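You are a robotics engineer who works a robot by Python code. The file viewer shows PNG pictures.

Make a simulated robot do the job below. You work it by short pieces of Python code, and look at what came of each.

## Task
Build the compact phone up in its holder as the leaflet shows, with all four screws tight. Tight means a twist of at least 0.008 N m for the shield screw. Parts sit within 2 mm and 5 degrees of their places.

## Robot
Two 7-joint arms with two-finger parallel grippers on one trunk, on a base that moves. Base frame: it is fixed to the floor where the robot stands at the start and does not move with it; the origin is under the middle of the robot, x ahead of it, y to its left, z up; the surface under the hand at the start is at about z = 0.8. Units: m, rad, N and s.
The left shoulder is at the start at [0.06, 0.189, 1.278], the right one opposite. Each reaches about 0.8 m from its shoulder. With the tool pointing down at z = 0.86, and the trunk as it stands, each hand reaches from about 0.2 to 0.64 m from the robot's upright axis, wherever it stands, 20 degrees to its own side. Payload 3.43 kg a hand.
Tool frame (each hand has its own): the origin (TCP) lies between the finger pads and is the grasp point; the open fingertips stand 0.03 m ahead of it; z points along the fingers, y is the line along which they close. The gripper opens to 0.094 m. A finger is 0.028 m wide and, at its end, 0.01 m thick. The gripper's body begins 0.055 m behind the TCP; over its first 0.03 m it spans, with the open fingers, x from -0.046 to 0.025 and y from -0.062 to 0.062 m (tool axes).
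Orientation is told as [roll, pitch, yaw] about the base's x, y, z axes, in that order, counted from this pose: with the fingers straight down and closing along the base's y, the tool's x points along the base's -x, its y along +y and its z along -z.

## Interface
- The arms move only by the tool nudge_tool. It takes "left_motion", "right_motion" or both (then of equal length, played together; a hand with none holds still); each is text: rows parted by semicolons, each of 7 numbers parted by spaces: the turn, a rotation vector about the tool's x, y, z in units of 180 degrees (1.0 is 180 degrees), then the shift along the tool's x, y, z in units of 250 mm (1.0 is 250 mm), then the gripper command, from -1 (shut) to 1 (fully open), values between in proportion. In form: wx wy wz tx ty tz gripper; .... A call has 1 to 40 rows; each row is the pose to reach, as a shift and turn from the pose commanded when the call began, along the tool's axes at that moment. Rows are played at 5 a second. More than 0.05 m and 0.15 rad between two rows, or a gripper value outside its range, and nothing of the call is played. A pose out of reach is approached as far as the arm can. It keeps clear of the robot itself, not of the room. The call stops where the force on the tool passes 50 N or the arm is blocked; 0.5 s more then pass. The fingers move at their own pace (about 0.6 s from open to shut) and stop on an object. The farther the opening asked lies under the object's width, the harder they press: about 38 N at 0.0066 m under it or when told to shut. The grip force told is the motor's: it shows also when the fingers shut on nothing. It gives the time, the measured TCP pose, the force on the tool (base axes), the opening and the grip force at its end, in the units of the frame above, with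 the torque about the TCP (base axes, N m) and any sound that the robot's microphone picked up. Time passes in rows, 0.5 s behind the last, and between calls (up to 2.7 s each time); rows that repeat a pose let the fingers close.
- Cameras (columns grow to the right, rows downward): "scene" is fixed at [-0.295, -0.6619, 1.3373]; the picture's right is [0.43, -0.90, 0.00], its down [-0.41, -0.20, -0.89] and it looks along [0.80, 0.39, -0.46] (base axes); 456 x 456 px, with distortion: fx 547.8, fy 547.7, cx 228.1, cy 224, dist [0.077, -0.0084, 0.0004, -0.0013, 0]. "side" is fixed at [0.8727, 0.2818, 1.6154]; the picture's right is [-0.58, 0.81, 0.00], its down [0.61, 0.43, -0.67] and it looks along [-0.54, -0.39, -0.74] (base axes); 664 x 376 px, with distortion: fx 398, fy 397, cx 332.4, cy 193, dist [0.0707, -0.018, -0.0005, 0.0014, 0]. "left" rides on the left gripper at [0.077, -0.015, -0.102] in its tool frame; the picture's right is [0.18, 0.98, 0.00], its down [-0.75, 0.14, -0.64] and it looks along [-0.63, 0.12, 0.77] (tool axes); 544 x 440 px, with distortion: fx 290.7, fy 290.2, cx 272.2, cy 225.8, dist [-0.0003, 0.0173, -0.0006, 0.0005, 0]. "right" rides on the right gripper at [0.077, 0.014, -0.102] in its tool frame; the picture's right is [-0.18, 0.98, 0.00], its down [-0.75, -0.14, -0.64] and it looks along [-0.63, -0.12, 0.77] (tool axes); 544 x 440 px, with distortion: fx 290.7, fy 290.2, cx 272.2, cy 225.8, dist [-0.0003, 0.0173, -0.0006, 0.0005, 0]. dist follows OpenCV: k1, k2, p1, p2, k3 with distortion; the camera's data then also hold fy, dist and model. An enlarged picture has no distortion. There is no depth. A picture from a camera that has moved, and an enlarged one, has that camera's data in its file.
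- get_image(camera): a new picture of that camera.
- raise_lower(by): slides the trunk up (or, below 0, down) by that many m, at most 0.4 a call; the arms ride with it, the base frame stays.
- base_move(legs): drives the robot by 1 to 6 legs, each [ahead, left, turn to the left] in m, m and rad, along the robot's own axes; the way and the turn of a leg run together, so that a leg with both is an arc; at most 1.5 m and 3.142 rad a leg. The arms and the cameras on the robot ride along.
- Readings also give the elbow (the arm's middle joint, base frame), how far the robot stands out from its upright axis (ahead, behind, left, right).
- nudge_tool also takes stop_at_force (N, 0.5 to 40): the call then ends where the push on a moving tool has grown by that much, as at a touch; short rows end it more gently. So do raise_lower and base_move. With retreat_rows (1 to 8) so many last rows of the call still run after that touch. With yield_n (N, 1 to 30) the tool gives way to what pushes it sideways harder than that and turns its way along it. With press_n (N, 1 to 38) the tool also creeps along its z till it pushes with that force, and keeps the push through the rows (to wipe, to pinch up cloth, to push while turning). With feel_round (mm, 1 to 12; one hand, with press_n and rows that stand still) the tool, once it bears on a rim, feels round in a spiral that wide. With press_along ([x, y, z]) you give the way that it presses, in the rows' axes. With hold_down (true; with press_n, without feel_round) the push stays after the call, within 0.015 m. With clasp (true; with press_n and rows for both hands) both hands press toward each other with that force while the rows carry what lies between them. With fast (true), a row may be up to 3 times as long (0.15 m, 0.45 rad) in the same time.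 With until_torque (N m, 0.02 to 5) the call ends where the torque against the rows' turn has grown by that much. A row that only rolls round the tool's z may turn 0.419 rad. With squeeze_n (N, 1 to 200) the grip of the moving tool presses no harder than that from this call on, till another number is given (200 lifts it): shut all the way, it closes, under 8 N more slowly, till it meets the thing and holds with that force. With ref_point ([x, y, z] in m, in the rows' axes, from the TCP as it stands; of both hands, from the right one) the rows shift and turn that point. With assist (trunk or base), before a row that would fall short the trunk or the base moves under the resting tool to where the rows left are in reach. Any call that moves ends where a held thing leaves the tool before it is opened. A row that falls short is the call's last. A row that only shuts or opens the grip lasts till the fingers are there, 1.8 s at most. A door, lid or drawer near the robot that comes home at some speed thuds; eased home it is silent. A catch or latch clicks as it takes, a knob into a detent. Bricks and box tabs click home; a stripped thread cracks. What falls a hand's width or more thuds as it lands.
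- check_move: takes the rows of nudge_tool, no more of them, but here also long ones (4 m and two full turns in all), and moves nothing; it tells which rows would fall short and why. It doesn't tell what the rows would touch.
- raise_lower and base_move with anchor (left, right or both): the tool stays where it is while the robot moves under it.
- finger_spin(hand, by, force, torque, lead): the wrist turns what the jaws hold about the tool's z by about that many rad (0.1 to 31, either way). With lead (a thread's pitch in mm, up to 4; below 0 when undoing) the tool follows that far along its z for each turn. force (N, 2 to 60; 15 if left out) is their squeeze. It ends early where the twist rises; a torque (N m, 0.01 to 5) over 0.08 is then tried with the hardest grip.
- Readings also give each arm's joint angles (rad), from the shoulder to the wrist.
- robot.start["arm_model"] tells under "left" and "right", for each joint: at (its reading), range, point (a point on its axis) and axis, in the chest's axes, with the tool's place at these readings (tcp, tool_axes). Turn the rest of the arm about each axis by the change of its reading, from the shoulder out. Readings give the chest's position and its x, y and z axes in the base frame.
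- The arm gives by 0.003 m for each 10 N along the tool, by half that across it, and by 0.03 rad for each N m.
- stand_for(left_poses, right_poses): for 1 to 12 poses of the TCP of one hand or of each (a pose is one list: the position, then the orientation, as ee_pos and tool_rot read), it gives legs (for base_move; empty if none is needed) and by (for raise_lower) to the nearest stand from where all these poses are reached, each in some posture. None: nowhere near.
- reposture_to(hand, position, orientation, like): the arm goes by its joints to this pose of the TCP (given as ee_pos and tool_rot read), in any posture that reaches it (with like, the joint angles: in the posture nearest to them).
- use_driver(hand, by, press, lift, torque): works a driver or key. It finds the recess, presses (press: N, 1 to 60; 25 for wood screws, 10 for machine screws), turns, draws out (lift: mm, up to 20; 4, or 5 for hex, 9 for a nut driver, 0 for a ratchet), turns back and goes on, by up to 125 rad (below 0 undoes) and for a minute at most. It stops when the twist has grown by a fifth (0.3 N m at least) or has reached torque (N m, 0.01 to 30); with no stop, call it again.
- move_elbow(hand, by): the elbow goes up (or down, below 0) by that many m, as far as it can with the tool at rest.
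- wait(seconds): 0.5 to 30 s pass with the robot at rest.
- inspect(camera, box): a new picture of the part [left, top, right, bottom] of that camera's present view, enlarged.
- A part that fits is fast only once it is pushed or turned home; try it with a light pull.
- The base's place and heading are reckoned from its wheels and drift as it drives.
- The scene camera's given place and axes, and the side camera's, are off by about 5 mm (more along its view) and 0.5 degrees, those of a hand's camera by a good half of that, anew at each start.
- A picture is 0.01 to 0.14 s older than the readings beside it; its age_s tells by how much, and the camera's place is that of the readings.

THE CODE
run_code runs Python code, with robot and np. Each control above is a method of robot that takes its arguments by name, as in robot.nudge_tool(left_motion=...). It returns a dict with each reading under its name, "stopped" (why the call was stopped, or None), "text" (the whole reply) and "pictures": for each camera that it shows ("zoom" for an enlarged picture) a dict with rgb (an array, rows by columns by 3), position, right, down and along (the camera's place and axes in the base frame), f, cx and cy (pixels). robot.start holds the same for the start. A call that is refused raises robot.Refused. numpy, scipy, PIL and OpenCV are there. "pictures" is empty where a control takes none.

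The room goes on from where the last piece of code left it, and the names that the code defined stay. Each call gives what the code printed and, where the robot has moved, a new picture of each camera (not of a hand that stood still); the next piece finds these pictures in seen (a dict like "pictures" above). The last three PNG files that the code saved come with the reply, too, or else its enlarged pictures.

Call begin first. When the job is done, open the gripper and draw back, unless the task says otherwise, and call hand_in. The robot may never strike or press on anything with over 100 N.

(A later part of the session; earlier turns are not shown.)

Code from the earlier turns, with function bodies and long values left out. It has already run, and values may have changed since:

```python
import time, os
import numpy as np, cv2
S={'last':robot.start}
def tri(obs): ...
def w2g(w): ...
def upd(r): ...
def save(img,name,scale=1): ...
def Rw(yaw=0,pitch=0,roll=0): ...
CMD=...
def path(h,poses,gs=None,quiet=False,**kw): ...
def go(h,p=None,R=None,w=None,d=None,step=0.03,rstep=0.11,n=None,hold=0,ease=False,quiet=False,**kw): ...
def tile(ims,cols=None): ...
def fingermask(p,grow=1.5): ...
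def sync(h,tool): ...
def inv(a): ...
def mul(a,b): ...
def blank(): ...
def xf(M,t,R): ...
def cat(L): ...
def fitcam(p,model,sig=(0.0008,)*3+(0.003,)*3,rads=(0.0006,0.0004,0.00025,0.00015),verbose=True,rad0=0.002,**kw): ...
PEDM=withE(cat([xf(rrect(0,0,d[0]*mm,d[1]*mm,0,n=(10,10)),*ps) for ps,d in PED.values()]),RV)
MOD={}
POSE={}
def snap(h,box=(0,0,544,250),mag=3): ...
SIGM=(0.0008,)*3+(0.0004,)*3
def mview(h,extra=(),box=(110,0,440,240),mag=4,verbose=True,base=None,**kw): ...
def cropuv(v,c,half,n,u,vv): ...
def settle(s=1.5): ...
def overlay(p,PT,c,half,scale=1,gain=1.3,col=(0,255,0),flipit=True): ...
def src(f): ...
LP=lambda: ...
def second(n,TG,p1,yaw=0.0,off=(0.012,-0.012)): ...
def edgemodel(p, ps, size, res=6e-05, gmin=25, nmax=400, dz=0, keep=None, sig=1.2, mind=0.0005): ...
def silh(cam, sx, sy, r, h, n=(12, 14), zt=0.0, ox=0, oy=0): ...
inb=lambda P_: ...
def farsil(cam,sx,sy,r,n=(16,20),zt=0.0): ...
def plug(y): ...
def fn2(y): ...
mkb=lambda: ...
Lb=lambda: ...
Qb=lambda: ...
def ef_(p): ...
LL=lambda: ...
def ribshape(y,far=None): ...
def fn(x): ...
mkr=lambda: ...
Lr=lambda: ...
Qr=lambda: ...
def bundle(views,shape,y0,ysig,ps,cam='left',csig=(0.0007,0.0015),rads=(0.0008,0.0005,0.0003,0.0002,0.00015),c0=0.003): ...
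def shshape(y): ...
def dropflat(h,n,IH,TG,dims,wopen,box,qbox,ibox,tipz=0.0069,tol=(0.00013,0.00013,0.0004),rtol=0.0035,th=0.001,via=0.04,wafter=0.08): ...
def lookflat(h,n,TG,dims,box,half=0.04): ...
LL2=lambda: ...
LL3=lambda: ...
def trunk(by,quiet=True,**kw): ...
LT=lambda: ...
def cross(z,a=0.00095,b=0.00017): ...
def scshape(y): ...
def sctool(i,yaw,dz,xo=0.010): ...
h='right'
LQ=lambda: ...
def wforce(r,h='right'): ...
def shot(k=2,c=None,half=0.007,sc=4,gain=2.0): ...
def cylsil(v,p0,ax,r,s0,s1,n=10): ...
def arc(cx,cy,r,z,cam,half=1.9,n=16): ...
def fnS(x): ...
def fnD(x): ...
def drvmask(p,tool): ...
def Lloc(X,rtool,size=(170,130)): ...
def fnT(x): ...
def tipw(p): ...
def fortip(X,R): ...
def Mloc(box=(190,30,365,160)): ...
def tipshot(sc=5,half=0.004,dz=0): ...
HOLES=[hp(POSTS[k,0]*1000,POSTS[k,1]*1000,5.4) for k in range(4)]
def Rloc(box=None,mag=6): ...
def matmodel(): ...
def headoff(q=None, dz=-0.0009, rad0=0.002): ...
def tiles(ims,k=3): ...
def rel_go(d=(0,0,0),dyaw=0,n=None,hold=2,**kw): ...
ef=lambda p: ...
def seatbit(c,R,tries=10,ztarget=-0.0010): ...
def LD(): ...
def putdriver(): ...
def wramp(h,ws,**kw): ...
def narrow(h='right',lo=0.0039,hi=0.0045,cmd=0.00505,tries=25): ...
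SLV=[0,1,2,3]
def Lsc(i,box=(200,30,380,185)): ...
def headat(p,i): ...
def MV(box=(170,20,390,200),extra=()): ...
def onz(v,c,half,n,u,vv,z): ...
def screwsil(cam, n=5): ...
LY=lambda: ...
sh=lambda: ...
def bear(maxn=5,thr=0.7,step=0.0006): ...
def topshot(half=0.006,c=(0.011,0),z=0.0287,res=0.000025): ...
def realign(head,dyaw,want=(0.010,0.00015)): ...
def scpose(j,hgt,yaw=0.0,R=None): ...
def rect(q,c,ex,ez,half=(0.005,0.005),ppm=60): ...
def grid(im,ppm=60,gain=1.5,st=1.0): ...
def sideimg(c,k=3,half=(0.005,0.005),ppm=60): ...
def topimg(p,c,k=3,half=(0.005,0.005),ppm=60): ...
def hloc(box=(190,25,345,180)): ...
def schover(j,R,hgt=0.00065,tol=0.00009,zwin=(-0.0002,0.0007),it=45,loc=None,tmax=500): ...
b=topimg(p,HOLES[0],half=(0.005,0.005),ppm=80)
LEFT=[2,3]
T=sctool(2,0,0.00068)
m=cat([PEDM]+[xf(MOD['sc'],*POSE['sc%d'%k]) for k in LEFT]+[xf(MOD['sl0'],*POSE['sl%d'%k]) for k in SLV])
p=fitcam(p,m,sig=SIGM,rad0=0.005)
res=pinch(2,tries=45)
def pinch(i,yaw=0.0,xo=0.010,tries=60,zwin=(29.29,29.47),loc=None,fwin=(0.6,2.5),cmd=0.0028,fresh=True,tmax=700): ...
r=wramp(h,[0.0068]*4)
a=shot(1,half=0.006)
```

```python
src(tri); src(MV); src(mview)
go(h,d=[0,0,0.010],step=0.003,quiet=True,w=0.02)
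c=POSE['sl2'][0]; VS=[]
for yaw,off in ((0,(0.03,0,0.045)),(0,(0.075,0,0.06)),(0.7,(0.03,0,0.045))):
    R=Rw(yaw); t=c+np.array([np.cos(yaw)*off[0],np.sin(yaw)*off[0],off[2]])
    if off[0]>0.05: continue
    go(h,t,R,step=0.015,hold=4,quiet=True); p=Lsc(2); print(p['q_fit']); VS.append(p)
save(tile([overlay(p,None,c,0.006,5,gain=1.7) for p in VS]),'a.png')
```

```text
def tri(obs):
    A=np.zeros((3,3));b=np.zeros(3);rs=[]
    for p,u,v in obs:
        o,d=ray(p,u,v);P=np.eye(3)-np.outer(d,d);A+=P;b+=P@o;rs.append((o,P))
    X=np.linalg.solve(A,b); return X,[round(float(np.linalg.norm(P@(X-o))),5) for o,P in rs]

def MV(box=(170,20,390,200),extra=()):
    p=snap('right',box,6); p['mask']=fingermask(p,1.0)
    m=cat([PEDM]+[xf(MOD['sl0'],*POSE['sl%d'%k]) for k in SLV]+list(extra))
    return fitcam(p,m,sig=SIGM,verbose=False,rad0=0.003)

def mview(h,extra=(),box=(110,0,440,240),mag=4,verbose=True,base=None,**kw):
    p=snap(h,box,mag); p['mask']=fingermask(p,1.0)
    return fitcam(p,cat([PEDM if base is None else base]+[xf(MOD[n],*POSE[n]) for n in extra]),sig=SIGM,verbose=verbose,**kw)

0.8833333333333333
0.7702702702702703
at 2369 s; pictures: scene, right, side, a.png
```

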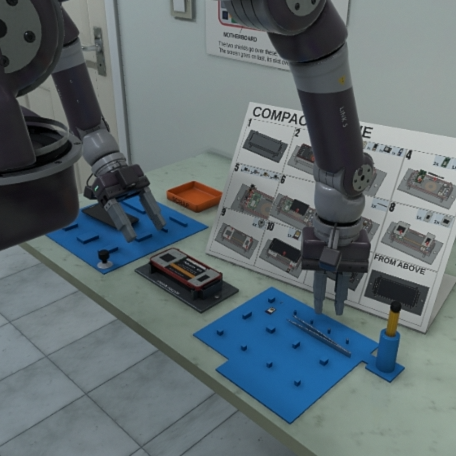

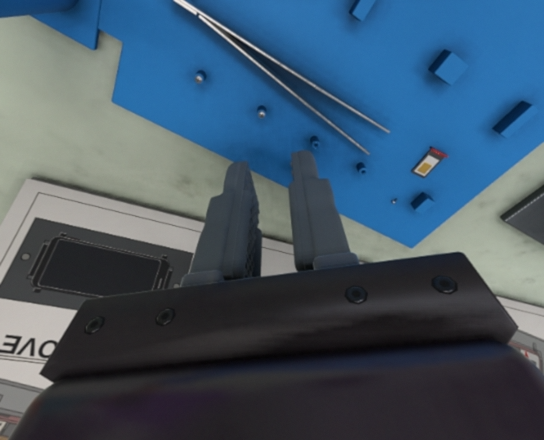

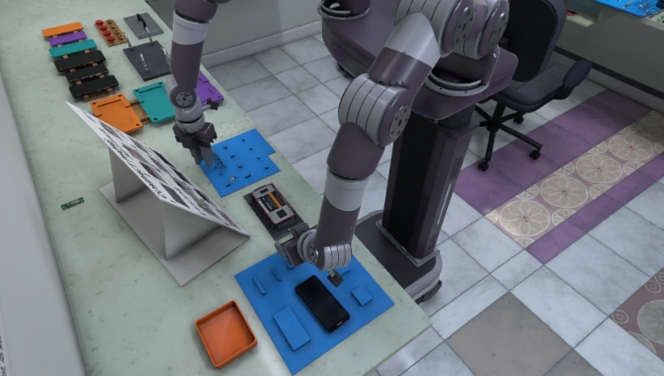

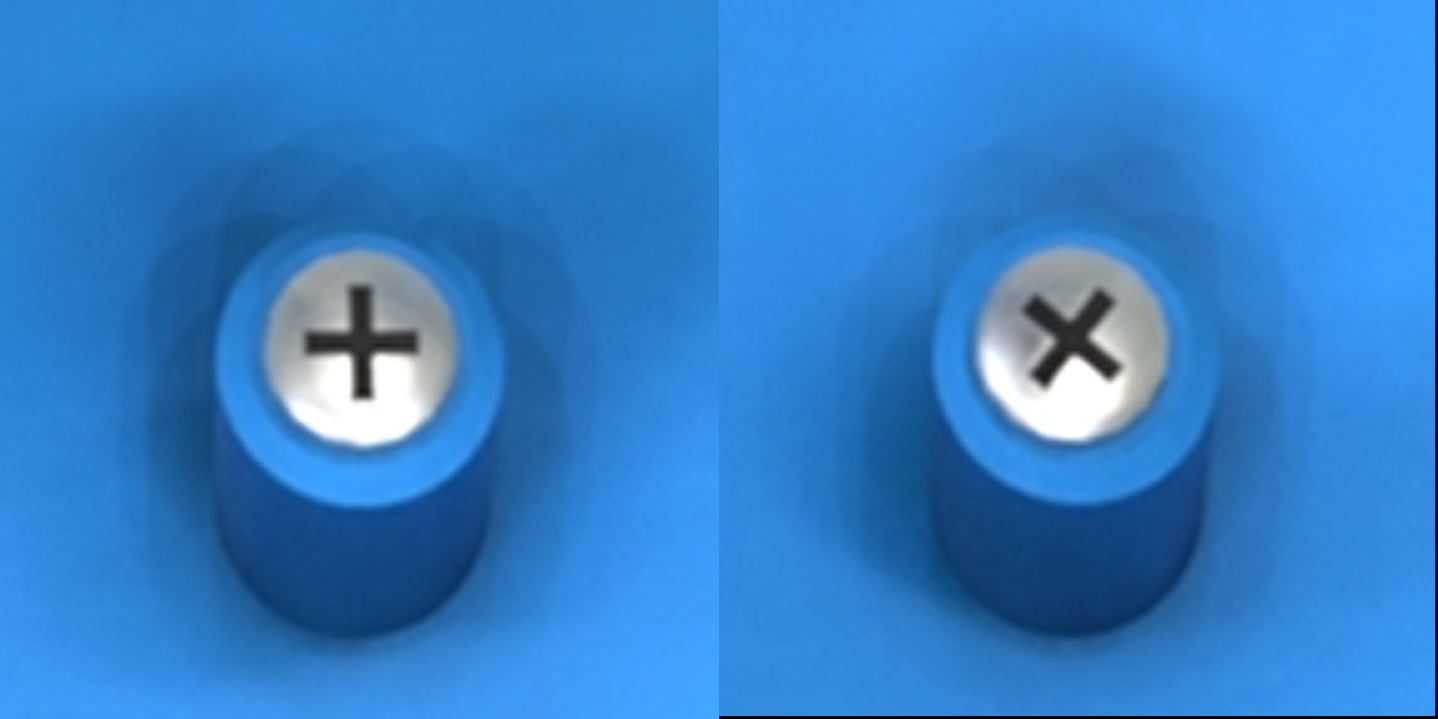

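```python
go(h,c+[0.02,0,0.05],Rw(0),step=0.015,hold=4,quiet=True); p=Lsc(2); print(p['q_fit']); sync(h,p['tool'])
res=pinch(2,tries=45); print(res[1:] if res else None)
```

```text
0.875
   at [10.02  0.14 29.68] [ 0.2 -0.1  0.2] False
   at [10.38  0.21 29.76] [ 0.3 -0.1  0.1] False
   at [10.21  0.63 29.24] [ 0.2  0.2 -0.2] False
   at [ 9.96 -0.06 29.33] [ 0.2 -0.  -0.2] True
     closed 0.0036 0.1 [10.27 -0.33 29.43] [-0.2 -0.6  0.2]
     closed 0.0032 0.1 [10.01  0.23 29.59] [-0.1 -0.1 -0.2]
     closed 0.0047 29.5 [10.08  0.16 28.7 ] [1.3 0.3 0.1]
   at [10.3   0.14 29.26] [-0.1 -0.   0.2] False
   at [10.12  0.24 29.33] [ 0.2 -0.1  0. ] True
     closed 0.0038 0.1 [10.29 -0.25 29.33] [0.1 0.2 0.2]
   at [10.41  0.62 28.48] [ 0.  -0.  -0.1] False
   at [10.11 -0.1  29.63] [ 0.3 -0.2  0.1] False
   at [10.5  -0.01 29.69] [-0.   0.1  0. ] False
   at [ 9.99  0.02 28.74] [0.2 0.1 0. ] False
   at [10.58  0.41 29.45] [-0.1  0.   0.1] True
     closed 0.0031 0.3 [10.6  -0.17 29.52] [ 0.2 -0.6  0.3]
   at [10.52 -0.04 29.67] [ 0.1 -0.1  0.1] False
   at [10.09  0.09 29.19] [0.  0.1 0. ] False
   at [10.01  0.07 29.59] [-0.2 -0.2  0.2] False
   at [10.43  0.15 29.69] [-0.2  0.1 -0.1] False
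   at [ 9.96  0.28 29.22] [-0.  -0.2 -0.1] False
   at [10.    0.35 29.4 ] [ 0.1  0.1 -0.3] True
     closed 0.0033 0.0 [ 9.85  0.05 29.55] [ 0.4 -0.4 -0. ]
   at [10.49  0.3  29.63] [ 0.1 -0.1 -0. ] False
   at [10.2  -0.4  29.75] [ 0.1 -0.   0.1] False
   at [ 9.86  0.37 29.83] [0.1 0.1 0.2] False
   at [10.23  0.42 29.91] [ 0.1 -0.   0.2] False
   at [ 9.8   0.26 29.25] [ 0.2  0.1 -0. ] False
   at [10.03  0.29 29.37] [-0.  0. -0.] True
     closed 0.0027 2.7 [10.2   0.32 29.48] [ 0.2  0.1 -0. ]
   at [ 9.97  0.38 29.07] [-0.2 -0.  -0.1] False
   at [10.39  0.38 29.14] [ 0.1 -0.4  0. ] False
   at [10.33  0.45 28.23] [-0.3 -0.2 -0.2] False
   at [10.67  0.42 29.33] [ 0.3 -0.2 -0. ] True
     closed 0.0035 0.0 [10.03  0.48 29.42] [-0.  -0.1 -0.2]
     closed 0.0048 12.4 [10.1   0.16 28.61] [-0.3  2.3  0.2]
   at [10.91 -0.13 29.13] [0.1 0.2 0. ] False
   at [ 9.97 -0.04 29.3 ] [-0.  -0.1  0.2] True
     closed 0.0029 1.1 [ 9.6   0.3  29.47] [ 0.2 -0.4  0.1]
   at [10.78  0.37 29.33] [0.3 0.1 0.1] True
     closed 0.0045 10.7 [10.1   0.19 28.56] [-2.6  0.6 -0.1]
   at [10.06  0.05 29.18] [-0.1 -0.2  0.3] False
   at [ 9.93  0.14 29.25] [-0.1 -0.1  0.2] False
   at [10.45  0.5  29.4 ] [-0.   0.1  0.1] False
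   at [10.16 -0.14 29.51] [-0.1 -0.1 -0.3] False
   at [10.36 -0.04 29.09] [-0.1 -0.   0.1] False
   at [10.34  0.15 29.19] [-0.  -0.2  0.1] False
   at [10.34  0.22 29.27] [-0.3  0.1 -0. ] False
   at [10.68  0.25 29.39] [-0.3 -0.1  0.2] True
     closed 0.0048 7.6 [10.2   0.15 28.46] [-0.6 -2.1  0.1]
   at [ 9.85 -0.01 29.05] [0.2 0.1 0. ] False
   at [10.33  0.02 29.16] [ 0.1 -0.1 -0.4] False
None
at 2488 s; pictures: scene, right, side, a.png
```

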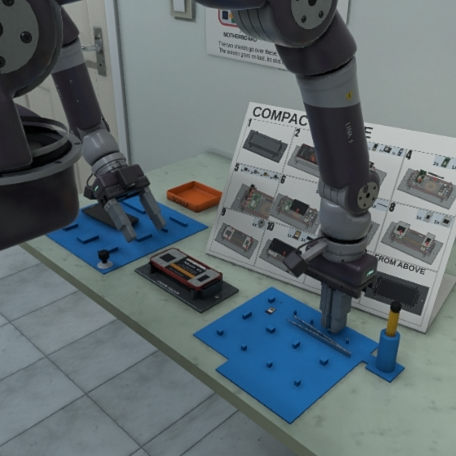

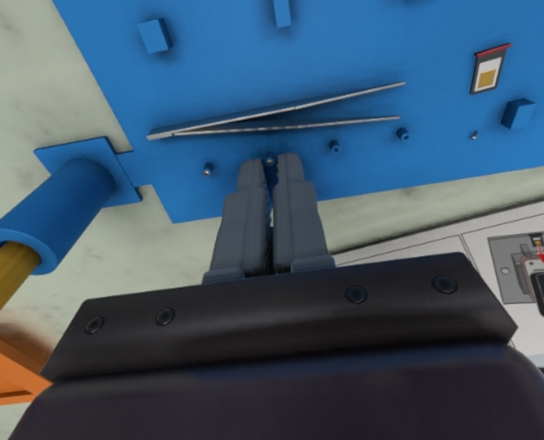

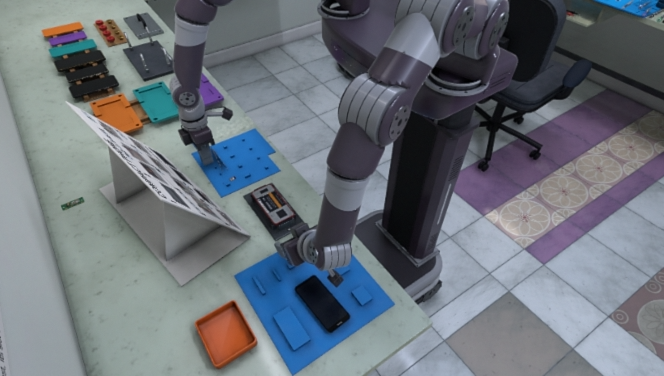

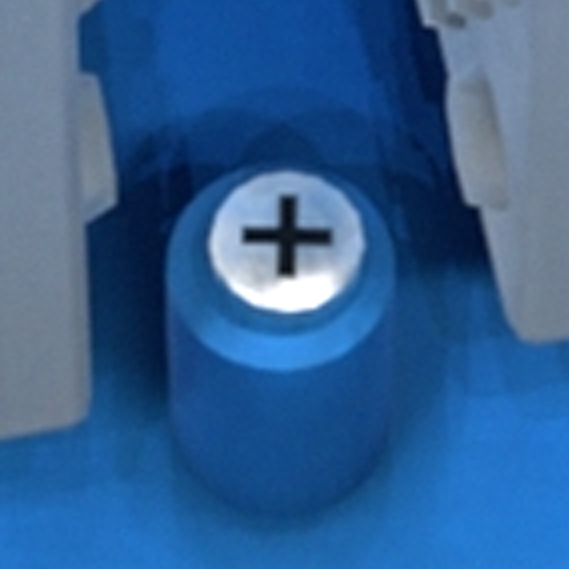

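```python
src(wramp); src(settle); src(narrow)
go(h,d=[0,0,0.004],hold=5,quiet=True)
c=POSE['sc2']
def st():
    p=Lsc(2); return mul(inv(p['tool']),c)[0]*1000
print(np.round(st(),2))
for n in (1,4):
    for k in range(6):
        t0=S['last']['time']; r=wramp(h,[0.0028 if k%2==0 else 0.0068]*n); print(n,np.round(st(),2),r[h+'_gripper_width'],round(r['time']-t0,1))
blank()
```

```text
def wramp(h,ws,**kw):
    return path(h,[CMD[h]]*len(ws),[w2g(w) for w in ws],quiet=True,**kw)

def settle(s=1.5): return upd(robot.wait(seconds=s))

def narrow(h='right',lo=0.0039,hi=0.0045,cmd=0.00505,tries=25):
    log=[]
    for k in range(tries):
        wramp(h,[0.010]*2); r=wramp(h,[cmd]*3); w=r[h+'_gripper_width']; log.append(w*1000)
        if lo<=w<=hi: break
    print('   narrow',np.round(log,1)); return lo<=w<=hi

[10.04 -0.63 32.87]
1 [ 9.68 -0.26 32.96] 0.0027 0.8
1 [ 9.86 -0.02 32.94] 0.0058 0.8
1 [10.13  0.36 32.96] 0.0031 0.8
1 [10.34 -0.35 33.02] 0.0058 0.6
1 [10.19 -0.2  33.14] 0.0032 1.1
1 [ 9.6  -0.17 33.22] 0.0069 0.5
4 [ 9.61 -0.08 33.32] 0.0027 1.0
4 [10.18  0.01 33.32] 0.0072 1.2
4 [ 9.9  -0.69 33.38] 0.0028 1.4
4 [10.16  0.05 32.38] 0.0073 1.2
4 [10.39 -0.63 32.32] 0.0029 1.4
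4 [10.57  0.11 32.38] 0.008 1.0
at 2501 s; pictures: scene, right, side, z.png
```

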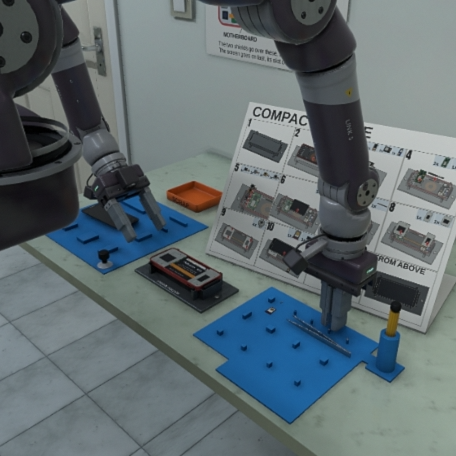

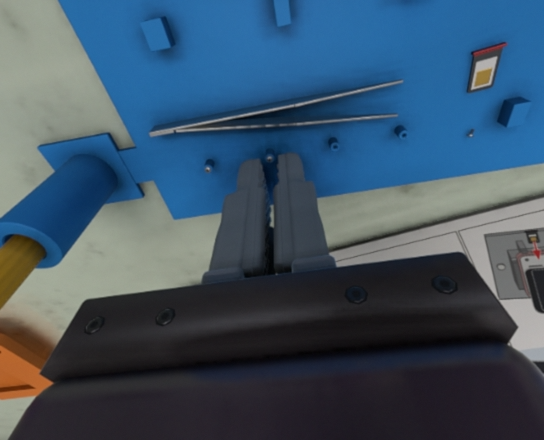

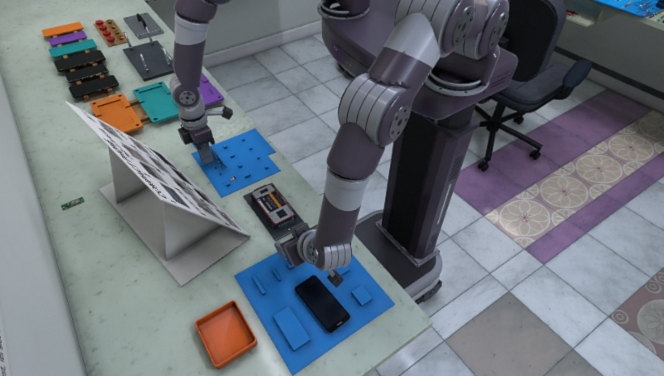

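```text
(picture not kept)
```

```python
def pinch2(i,yaw=0.0,xo=0.010,zwin=(29.10,29.40),loc=None,fwin=(0.6,2.6),cmd=0.00275,tmax=800,k0=3):
    loc=loc or (lambda:Lsc(i)); c=POSE['sc%d'%i]; t0=time.time()
    T=sctool(i,yaw,0.00062,xo); T=(T[0]-T[1]@[0,0.00015,0],T[1]); k=k0
    def meas():
        p=loc(); assert p['q_fit']>0.5; return p,mul(inv(p['tool']),c)[0]*1000
    while time.time()-t0<tmax:
        r=path(h,[(T[0]+[0,0,0.0012],T[1])]*2+[(T[0]+[0,0,0.0005],T[1])]+[T]*5,[w2g(0.0068)]*8,quiet=True)
        p,s=meas(); F=wforce(r); e=p['tool'][0]-T[0]; e[2]+=0 if F[2]<0.7 else -F[2]*0.0003
        k+=1; CMD[h]=(CMD[h][0]+e/min(k,8),CMD[h][1]); T=T
        print('at',np.round(s,2),end=' | ')
        n=0
        while zwin[0]<s[2]<zwin[1] and F[2]<1 and n<6:
            n+=1
            r=wramp(h,[cmd]*2); w=r[h+'_gripper_width']; g=np.mean([r[h+'_gripper_force'],settle(0.5)[h+'_gripper_force']]); F=wforce(S['last'])
            p,s=meas(); print('\n     closed',w,round(g,1),np.round(s,2),np.round(F,1))
            if fwin[0]<g<fwin[1] and 0.00295<w<0.00325 and abs(s[1]-0.15)<0.45 and np.hypot(*F[:2])<0.9 and s[2]<zwin[1]+0.06:
                save(shot(1,half=0.006),'a.png'); return p,s
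            r=wramp(h,[0.0068]*1); F=wforce(r); s[2]+=0.04
            if w>0.0042 and s[2]<29.2: break
    save(shot(1,half=0.006),'a.png'); return None
p=Lsc(2); sync(h,(p['tool'][0],CMD[h][1]))
res=pinch2(2); print(res[1:] if res else None)
```

```text
at [ 9.51  0.21 29.91] | at [10.38  0.34 29.14] | 
     closed 0.0029 1.6 [10.03  0.64 29.29] [0.1 0.2 0. ]

     closed 0.0079 0.0 [10.21  0.73 29.53] [-0.1 -0.1 -0.4]
at [10.34  0.22 29.69] | at [10.19 -0.03 29.22] | 
     closed 0.0029 0.4 [ 9.52 -0.01 29.31] [-0.  -0.4  0.1]

     closed 0.0069 0.9 [ 9.83  0.47 29.6 ] [-0.2  0.3  0.4]
at [ 9.79  0.55 29.76] | at [ 9.79  0.54 29.75] | at [ 9.8   0.54 29.77] | at [ 9.82  0.55 29.77] | at [ 9.8   0.54 29.76] | at [10.03 -0.14 28.84] | at [10.65  0.36 29.49] | at [10.4   0.44 28.93] | at [10.2  -0.17 29.03] | at [10.22 -0.07 29.2 ] | 
     closed 0.0078 0.0 [10.09 -0.15 29.36] [ 0.4 -0.   0.1]
at [10.41  0.66 29.4 ] | at [ 9.98 -0.01 29.39] | 
     closed 0.003 0.6 [ 9.83  0.49 29.56] [0.2 0.7 0.2]
at [10.09  0.03 28.87] | at [ 9.12  0.09 28.95] | at [ 9.64  0.15 29.05] | at [10.16  0.22 29.13] | 
     closed 0.0081 0.8 [ 9.76  0.3  29.42] [ 0.1 -0.3 -0.1]
at [10.17  0.37 29.54] | at [10.49  0.41 29.59] | at [10.44  0.51 28.7 ] | at [ 9.97  0.54 29.76] | at [ 9.98  0.53 29.76] | at [10.23 -0.14 28.82] | at [10.16 -0.03 28.88] | at [10.6   0.08 28.98] | at [10.42  0.48 28.51] | at [10.65  0.24 29.25] | 
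     closed 0.0027 0.0 [10.    0.28 29.35] [0.  0.  0.1]

     closed 0.0084 2.7 [10.13  0.11 28.55] [-0.2 -0.4  0.1]
at [10.34  0.24 28.79] | at [10.12  0.32 29.46] | at [10.67  0.4  29.6 ] | at [10.19  0.44 28.62] | at [10.33  0.23 29.3 ] | 
     closed 0.0035 0.1 [ 9.71  0.25 29.33] [-0.5  0.3  0. ]

     closed 0.0033 0.4 [ 9.91  0.32 29.49] [ 0.4 -0.2 -0.5]
at [ 9.83  0.43 28.59] | at [ 9.95  0.21 29.31] | 
     closed 0.0077 0.0 [ 9.72  0.04 29.39] [ 0. -0.  0.]
at [10.56  0.25 29.56] | at [10.28 -0.35 28.61] | at [10.21  0.79 29.35] | 
     closed 0.0032 0.0 [ 9.97  0.14 29.44] [ 0.1  0.4 -0. ]
at [10.1  -0.14 29.65] | at [10.07 -0.15 29.64] | at [10.3   0.58 28.7 ] | at [10.1  -0.03 28.78] | at [ 9.9   0.76 28.86] | at [10.46  0.09 28.87] | at [10.    0.14 29.92] | at [10.42  0.17 28.92] | at [10.33  0.24 28.92] | at [10.23  0.32 29.01] | at [10.16  0.46 29.05] | at [10.08  0.52 29.13] | 
     closed 0.0091 1.9 [10.03  0.35 29.22] [-0.2  0.8  0.2]

     closed 0.0079 2.4 [ 9.91  0.16 29.58] [-0.1  0.2  0.3]
at [10.54 -0.38 29.65] | at [10.64  0.16 28.84] | at [10.17  0.94 29.63] | at [ 9.91  0.28 29.73] | at [10.07  0.83 28.82] | at [10.32  0.17 29.86] | at [10.53 -0.47 28.89] | at [10.28  0.31 29.02] | None
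at 2640 s; pictures: scene, right, side, a.png
```

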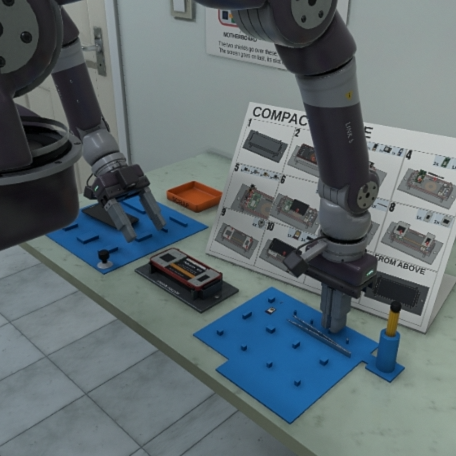

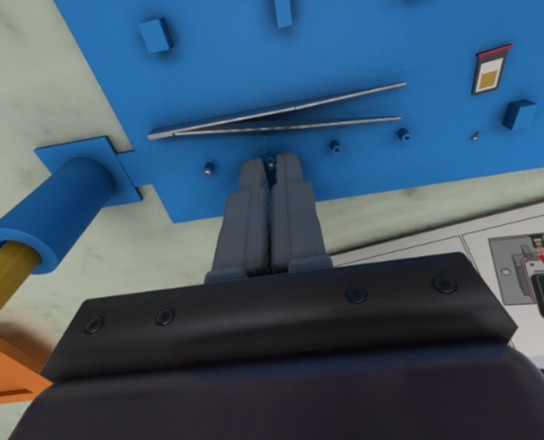

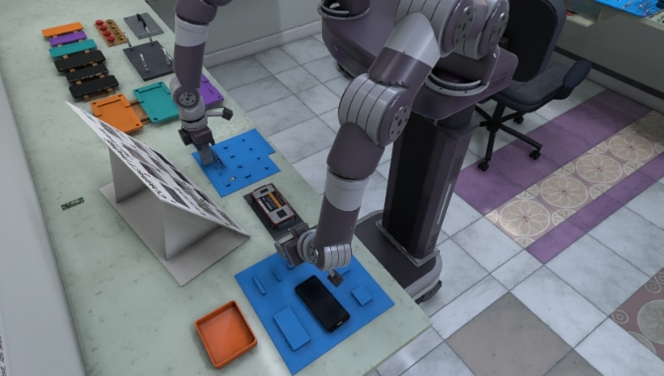

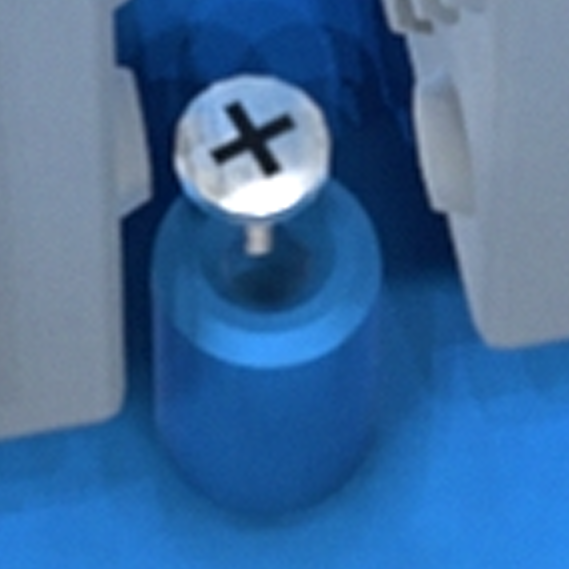

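```python
ims=[shot(1,half=0.005,sc=3)]
for k in range(4):
    settle(1.0); ims.append(shot(1,half=0.005,sc=3))
save(tile(ims),'a.png'); print(S['last']['time'])
```

```text
2643.9
at 2644 s; pictures: scene, side, a.png
```

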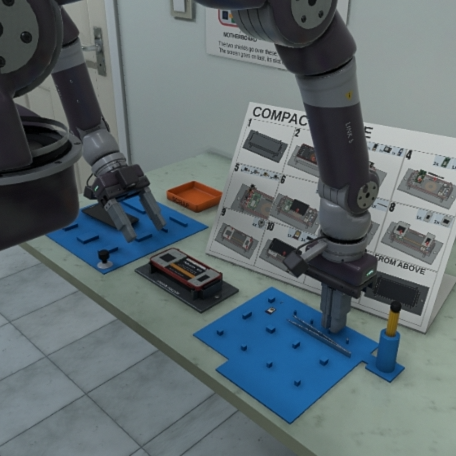

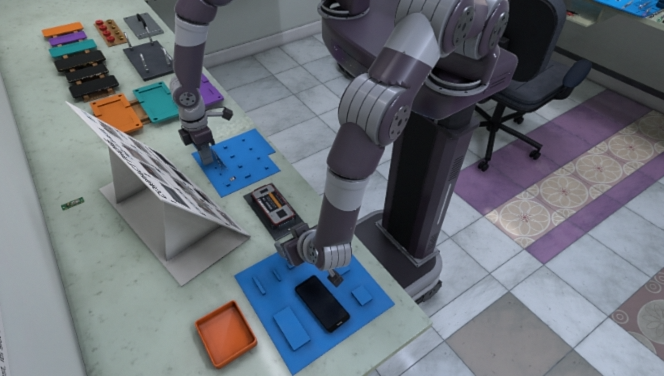

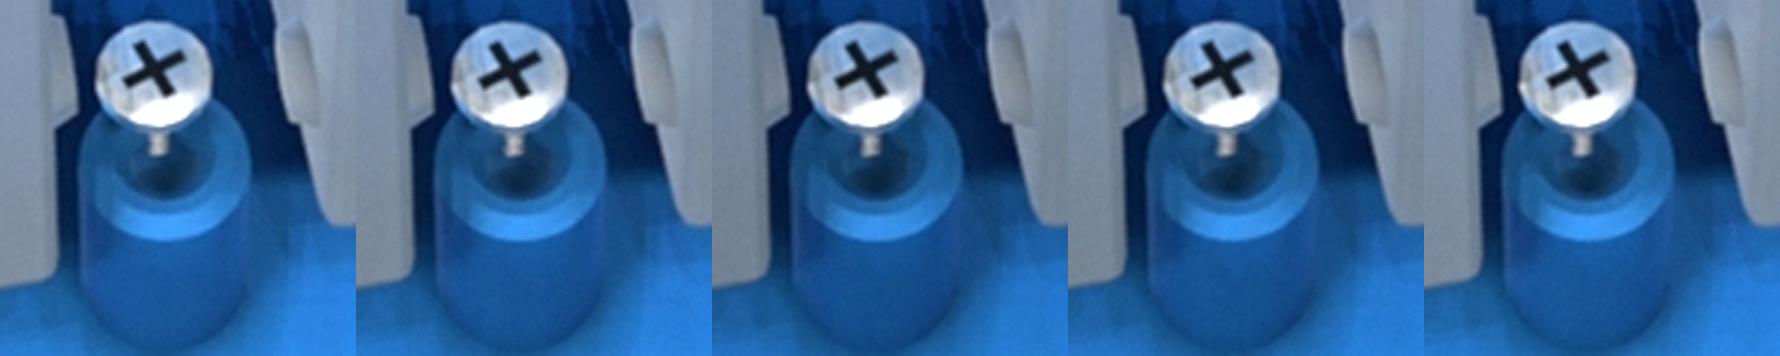

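```python
p=Lsc(2); sync(h,(p['tool'][0],CMD[h][1])); a=shot(1,half=0.005,sc=4)
go(h,d=[0.0002,0.0002,0.0016],n=1,hold=4,quiet=True)
p=Lsc(2); print(np.round(mul(inv(p['tool']),POSE['sc2'])[0]*1000,2),S['last'][h+'_gripper_width'])
b=shot(1,half=0.005,sc=4)
save(tile([a,b]),'a.png')
```

```text
[10.54 -0.35 30.05] 0.0062
at 2645 s; pictures: scene, side, a.png
```

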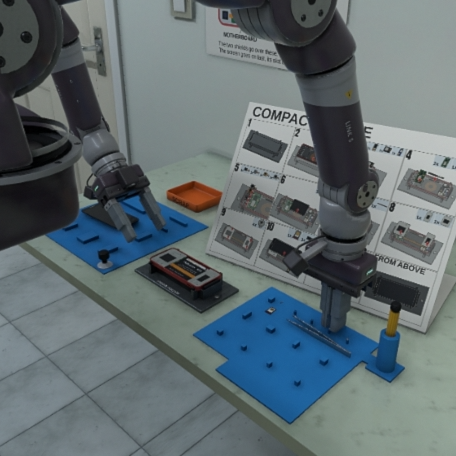

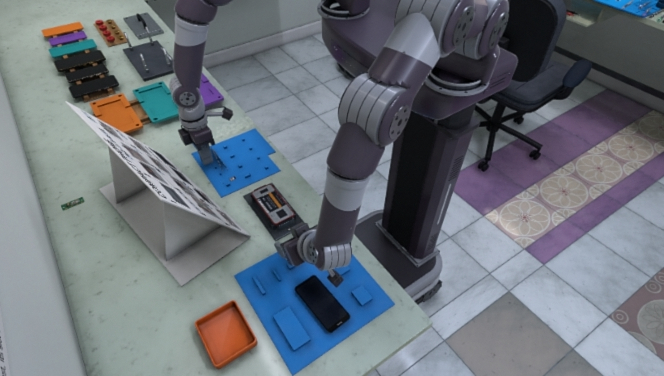

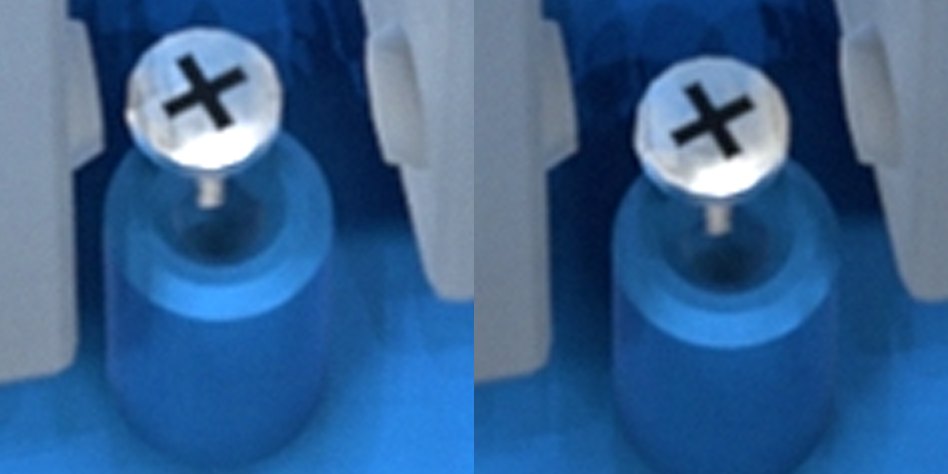

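```python
a=shot(1,half=0.005,sc=4)
for k in range(4):
    r=wramp(h,[0.0028]*4); w=r[h+'_gripper_width']; g=np.mean([r[h+'_gripper_force'],settle(0.5)[h+'_gripper_force']]); print(w,g,np.round(wforce(S['last']),1))
    break
p=Lsc(2); print(np.round(mul(inv(p['tool']),POSE['sc2'])[0]*1000,2))
b=shot(1,half=0.005,sc=4)
save(tile([a,b]),'a.png')
```

```text
0.0029 3.2 [ 0.1 -1.5 -0.2]
[10.56  0.17 30.18]
at 2647 s; pictures: scene, right, side, a.png
```

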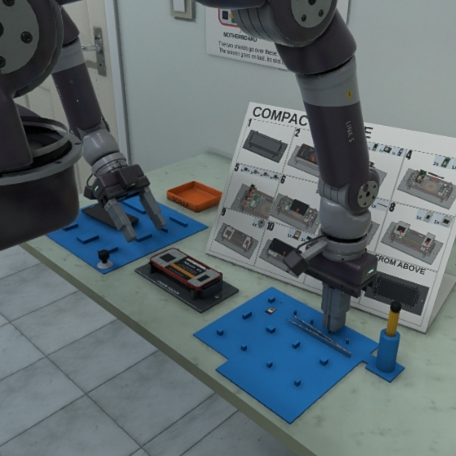

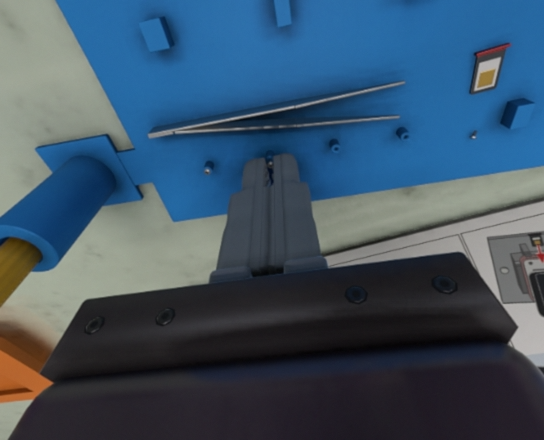

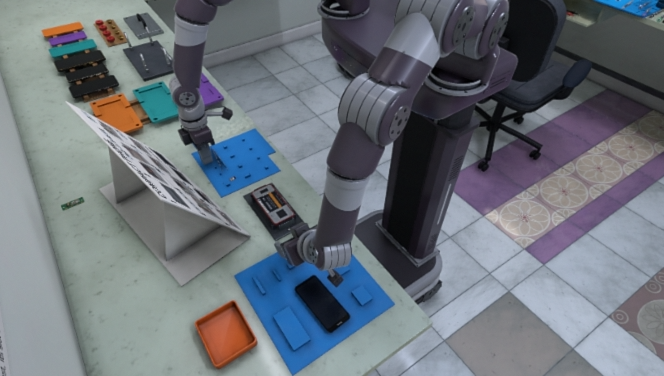

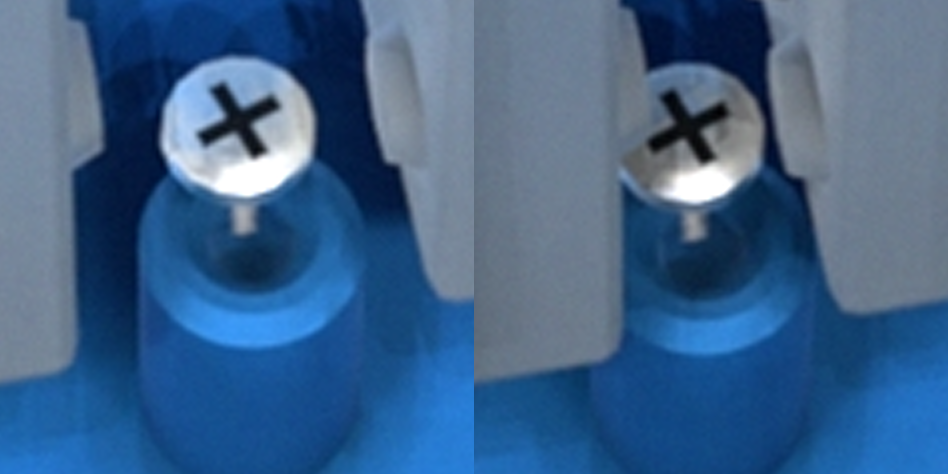

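```python
r=go(h,d=[0,0,0.012],n=1,hold=3,quiet=True)
print(r[h+'_gripper_width'],r[h+'_gripper_force'])
b=shot(2,half=0.008,c=np.array([0.012,0,0.031]))
save(b,'a.png')
```

```text
R t=2648 cmd [  70.79 -267.35  854.72] [0. 0. 0.] rd-cmd [-0.2  1.1 -1.3] F [-0.5  1.3  1.3] w=2.0 gf=0.1 STOP: stopped in row 3 (right hand): the held thing left the tool; the commanded pose is now the 
   CMD reset to reading [  70.6 -266.3  853.4]
0.002 0.1
at 2648 s; pictures: scene, right, side, a.png
```

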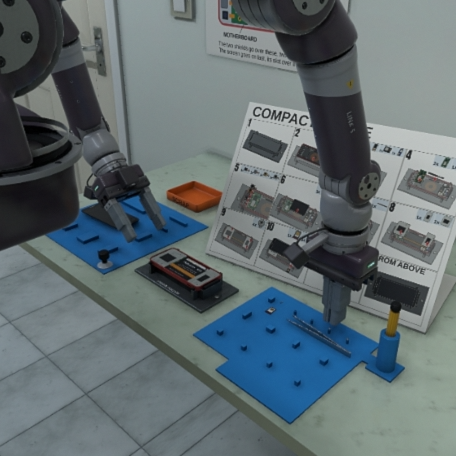

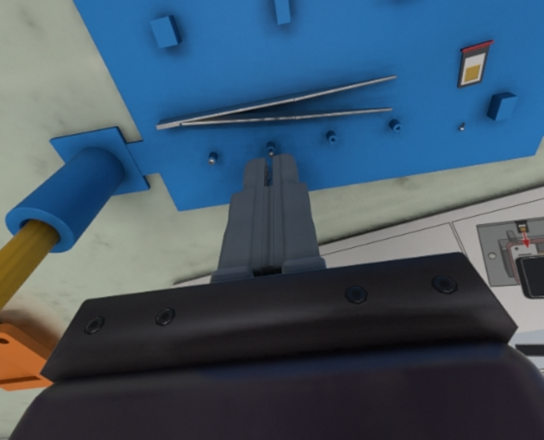

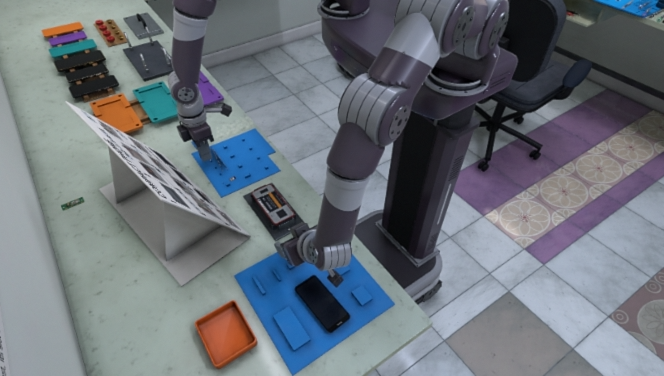

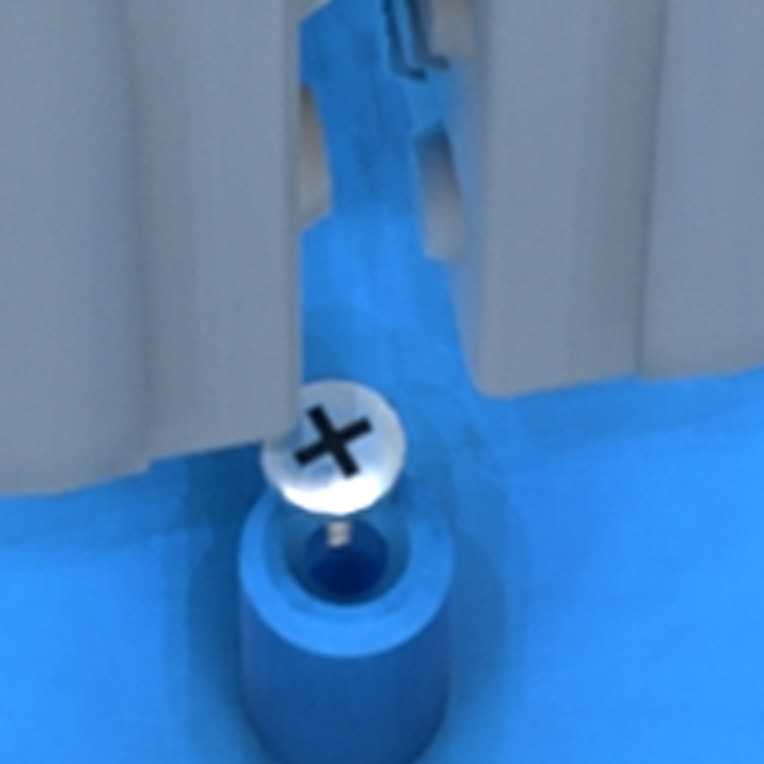

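```python
p=MV(); sync(h,p['tool']); go(h,d=[0,0,0.004],quiet=True,w=0.008)
c=POSE['sl2'][0]; VS=[]
for yaw,off in ((0,(0.03,0,0.045)),(0.6,(0.014,0,0.045)),(1.2,(0.014,0,0.045))):
    R=Rw(yaw); t=c+np.array([np.cos(yaw)*off[0],np.sin(yaw)*off[0],off[2]])
    go(h,t,R,step=0.015,hold=4,quiet=True); p=Lsc(2); print(p['q_fit']); VS.append(p)
ims=[overlay(p,None,c,0.005,5,gain=1.7) for p in VS]; print([i.shape for i in ims])
save(tile(ims),'a.png')
```

```text
0.9423076923076923
0.8888888888888888
0.9263157894736842
[(600, 600, 3), (561, 561, 3), (563, 563, 3)]
at 2655 s; pictures: scene, right, side, a.png
```

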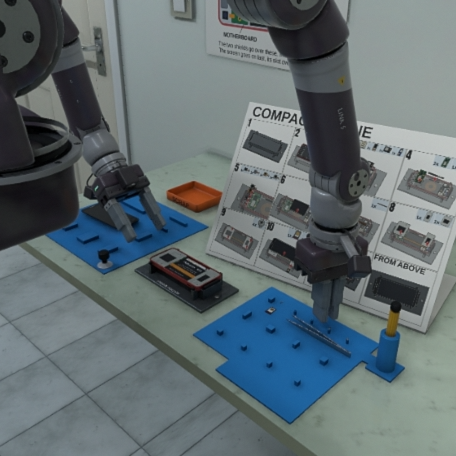

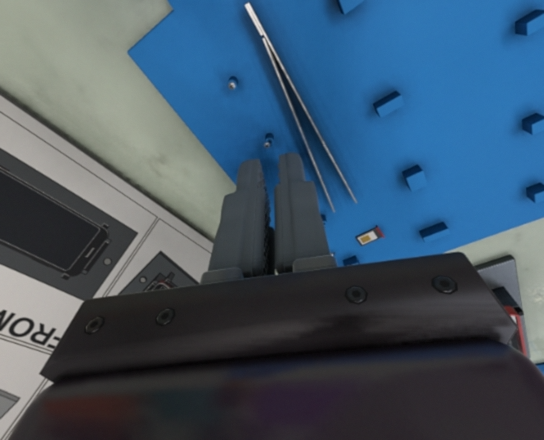

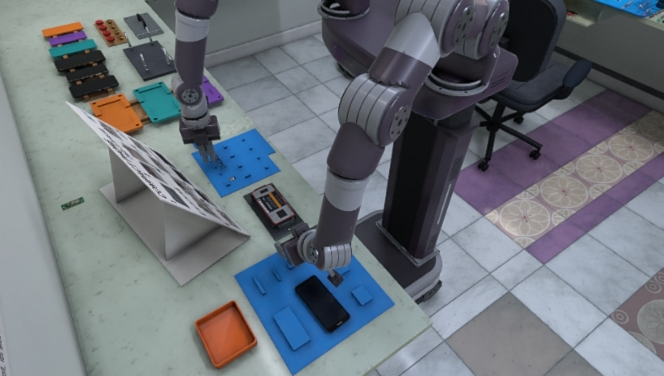

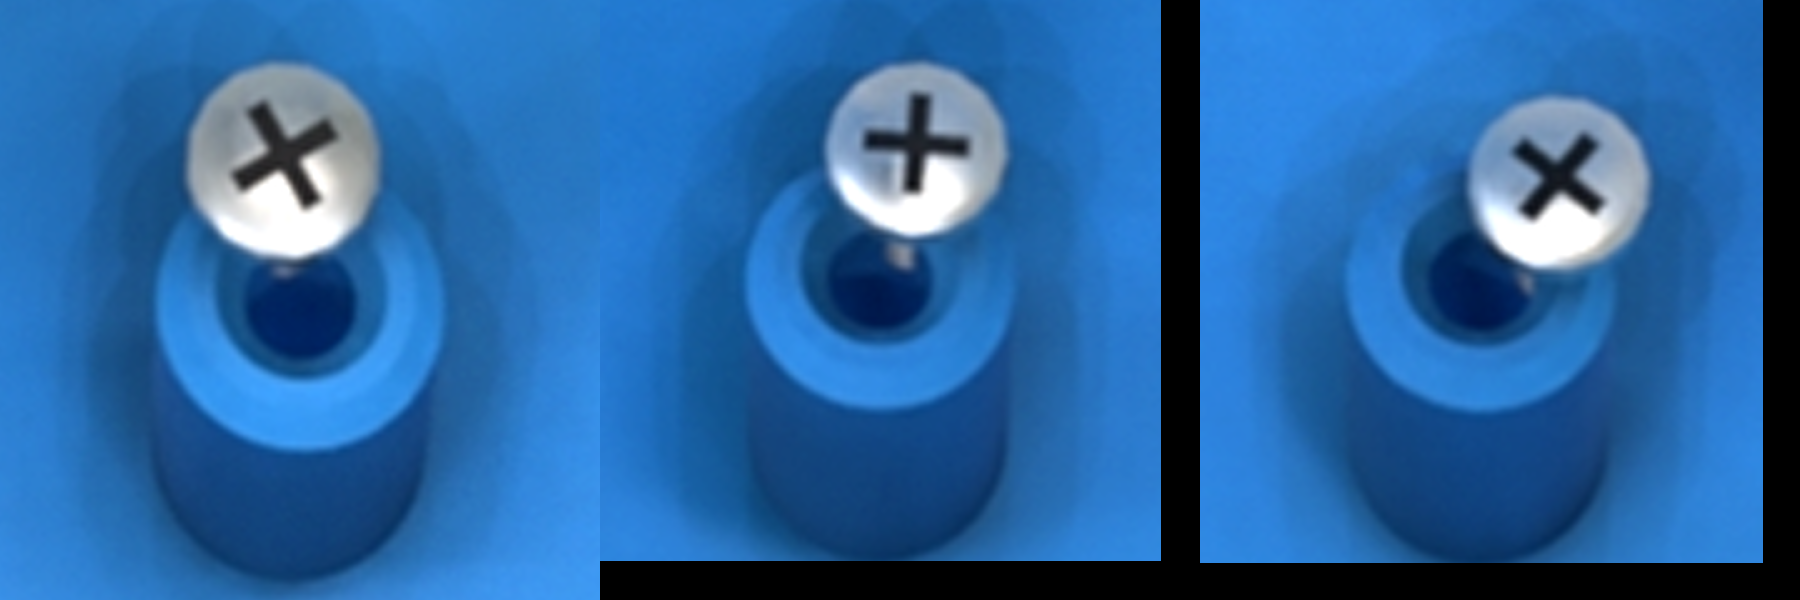

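```python
obs=[cropuv(VS[0],c,0.005,600,284,156),cropuv(VS[1],c,0.005,561,917-600,143),cropuv(VS[2],c,0.005,563,1559-1200,178)]
X,rs=tri(obs); print(np.round((X-c)*1000,2),rs, np.round(c*1000,2))
obs=[cropuv(VS[0],c,0.005,600,284,160),cropuv(VS[1],c,0.005,561,916-600,149),cropuv(VS[2],c,0.005,563,1559-1200,183)]
X2,rs=tri(obs); print(np.round((X2-c)*1000,2),rs)
blank()
```

```text
[ 1.59 -0.02  2.42] [4e-05, 3e-05, 1e-05] [  60.44 -267.31  810.75]
[ 1.59 -0.02  2.2 ] [3e-05, 1e-05, 2e-05]
at 2655 s; pictures: z.png
```

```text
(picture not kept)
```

```python
def approach(i,yaw,sz,zwin,xo=0.010,w=0.010,n=8,dy=0.0,fresh=True):
    c=POSE['sc%d'%i]; R=Rw(yaw); T=(c[0]-R@[xo,0.00015+dy,sz/1000],R)
    if fresh:
        go(h,T[0]+[0,0,0.005],T[1],hold=4,quiet=True,step=0.005,w=w); p=Lsc(i); assert p['q_fit']>0.55; sync(h,p['tool'])
    for k in range(n):
        r=path(h,[(T[0]+[0,0,0.0012],T[1])]*2+[(T[0]+[0,0,0.0005],T[1])]+[T]*5,quiet=True)
        p=Lsc(i); s=mul(inv(p['tool']),c)[0]*1000; print('at',np.round(s,2),np.round(wforce(r),1))
        CMD[h]=(CMD[h][0]+(p['tool'][0]-T[0])/(k+2.5),CMD[h][1])
        if zwin[0]<s[2]<zwin[1]: return p,s
p,s=approach(2,1.2,29.85,(29.5,30.1))
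a=shot(1,half=0.006,sc=4)
r=wramp(h,[0.0028]*4); w=r[h+'_gripper_width']; g=np.mean([r[h+'_gripper_force'],settle(0.5)[h+'_gripper_force']]); print(w,g,np.round(wforce(S['last']),1))
p=Lsc(2); print(np.round(mul(inv(p['tool']),POSE['sc2'])[0]*1000,2))
save(tile([a,shot(1,half=0.006,sc=4)]),'a.png')
```

```text
at [ 9.95  0.6  29.92] [-0. -0.  0.]
0.004 0.6499999999999999 [ 1.4 -0.7  0.2]
[ 9.95  1.22 29.5 ]
at 2667 s; pictures: scene, right, side, a.png
```

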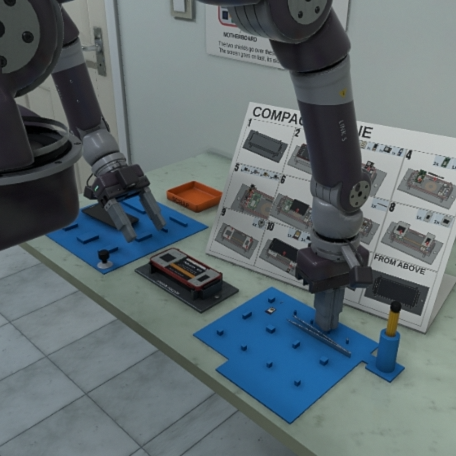

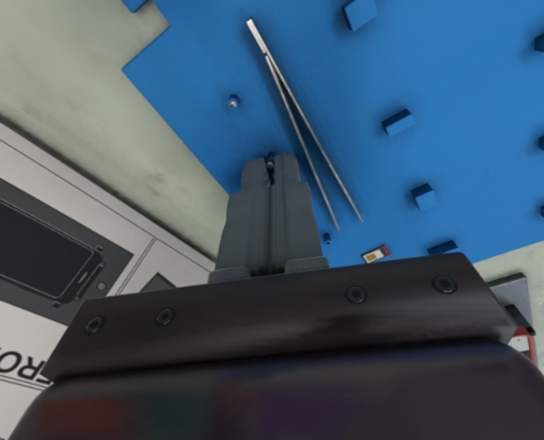

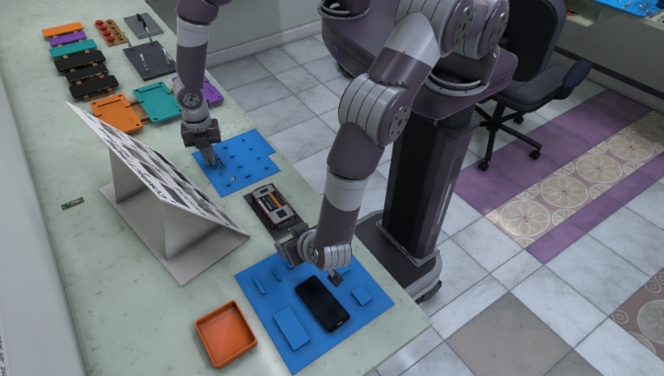

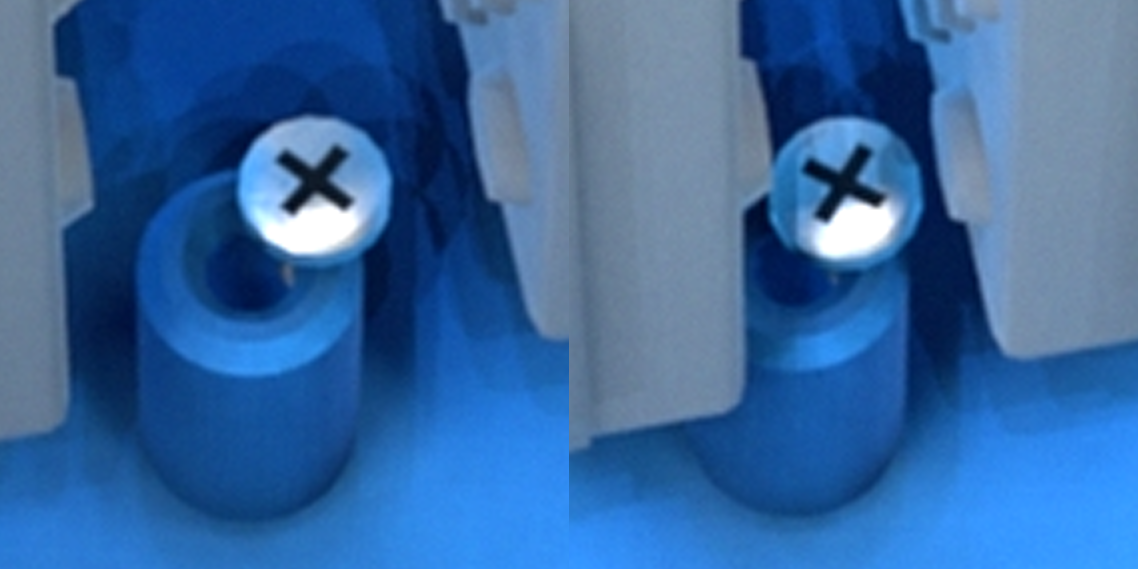

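```python
ims=[]; R=CMD[h][1]
for k in range(3):
    r=go(h,d=R@[0,0.0007,0],n=1,hold=3,quiet=True); F=wforce(settle(0.6)); p=Lsc(2); s=mul(inv(p['tool']),POSE['sc2'])[0]*1000
    print(np.round(s,2),np.round(R.T@F,1),r[h+'_gripper_width'],r[h+'_gripper_force']); ims.append(shot(1,half=0.006,sc=4))
    if s[1]<0.5 or np.linalg.norm(F)<1: break
save(tile(ims),'a.png')
```

```text
[10.22  0.61 29.56] [-0.4 -2.5 -0.3] 0.0042 1.0
[ 9.94 -0.89 29.59] [ 0.1 -0.5  0.1] 0.0042 1.2
at 2676 s; pictures: scene, side, a.png
```

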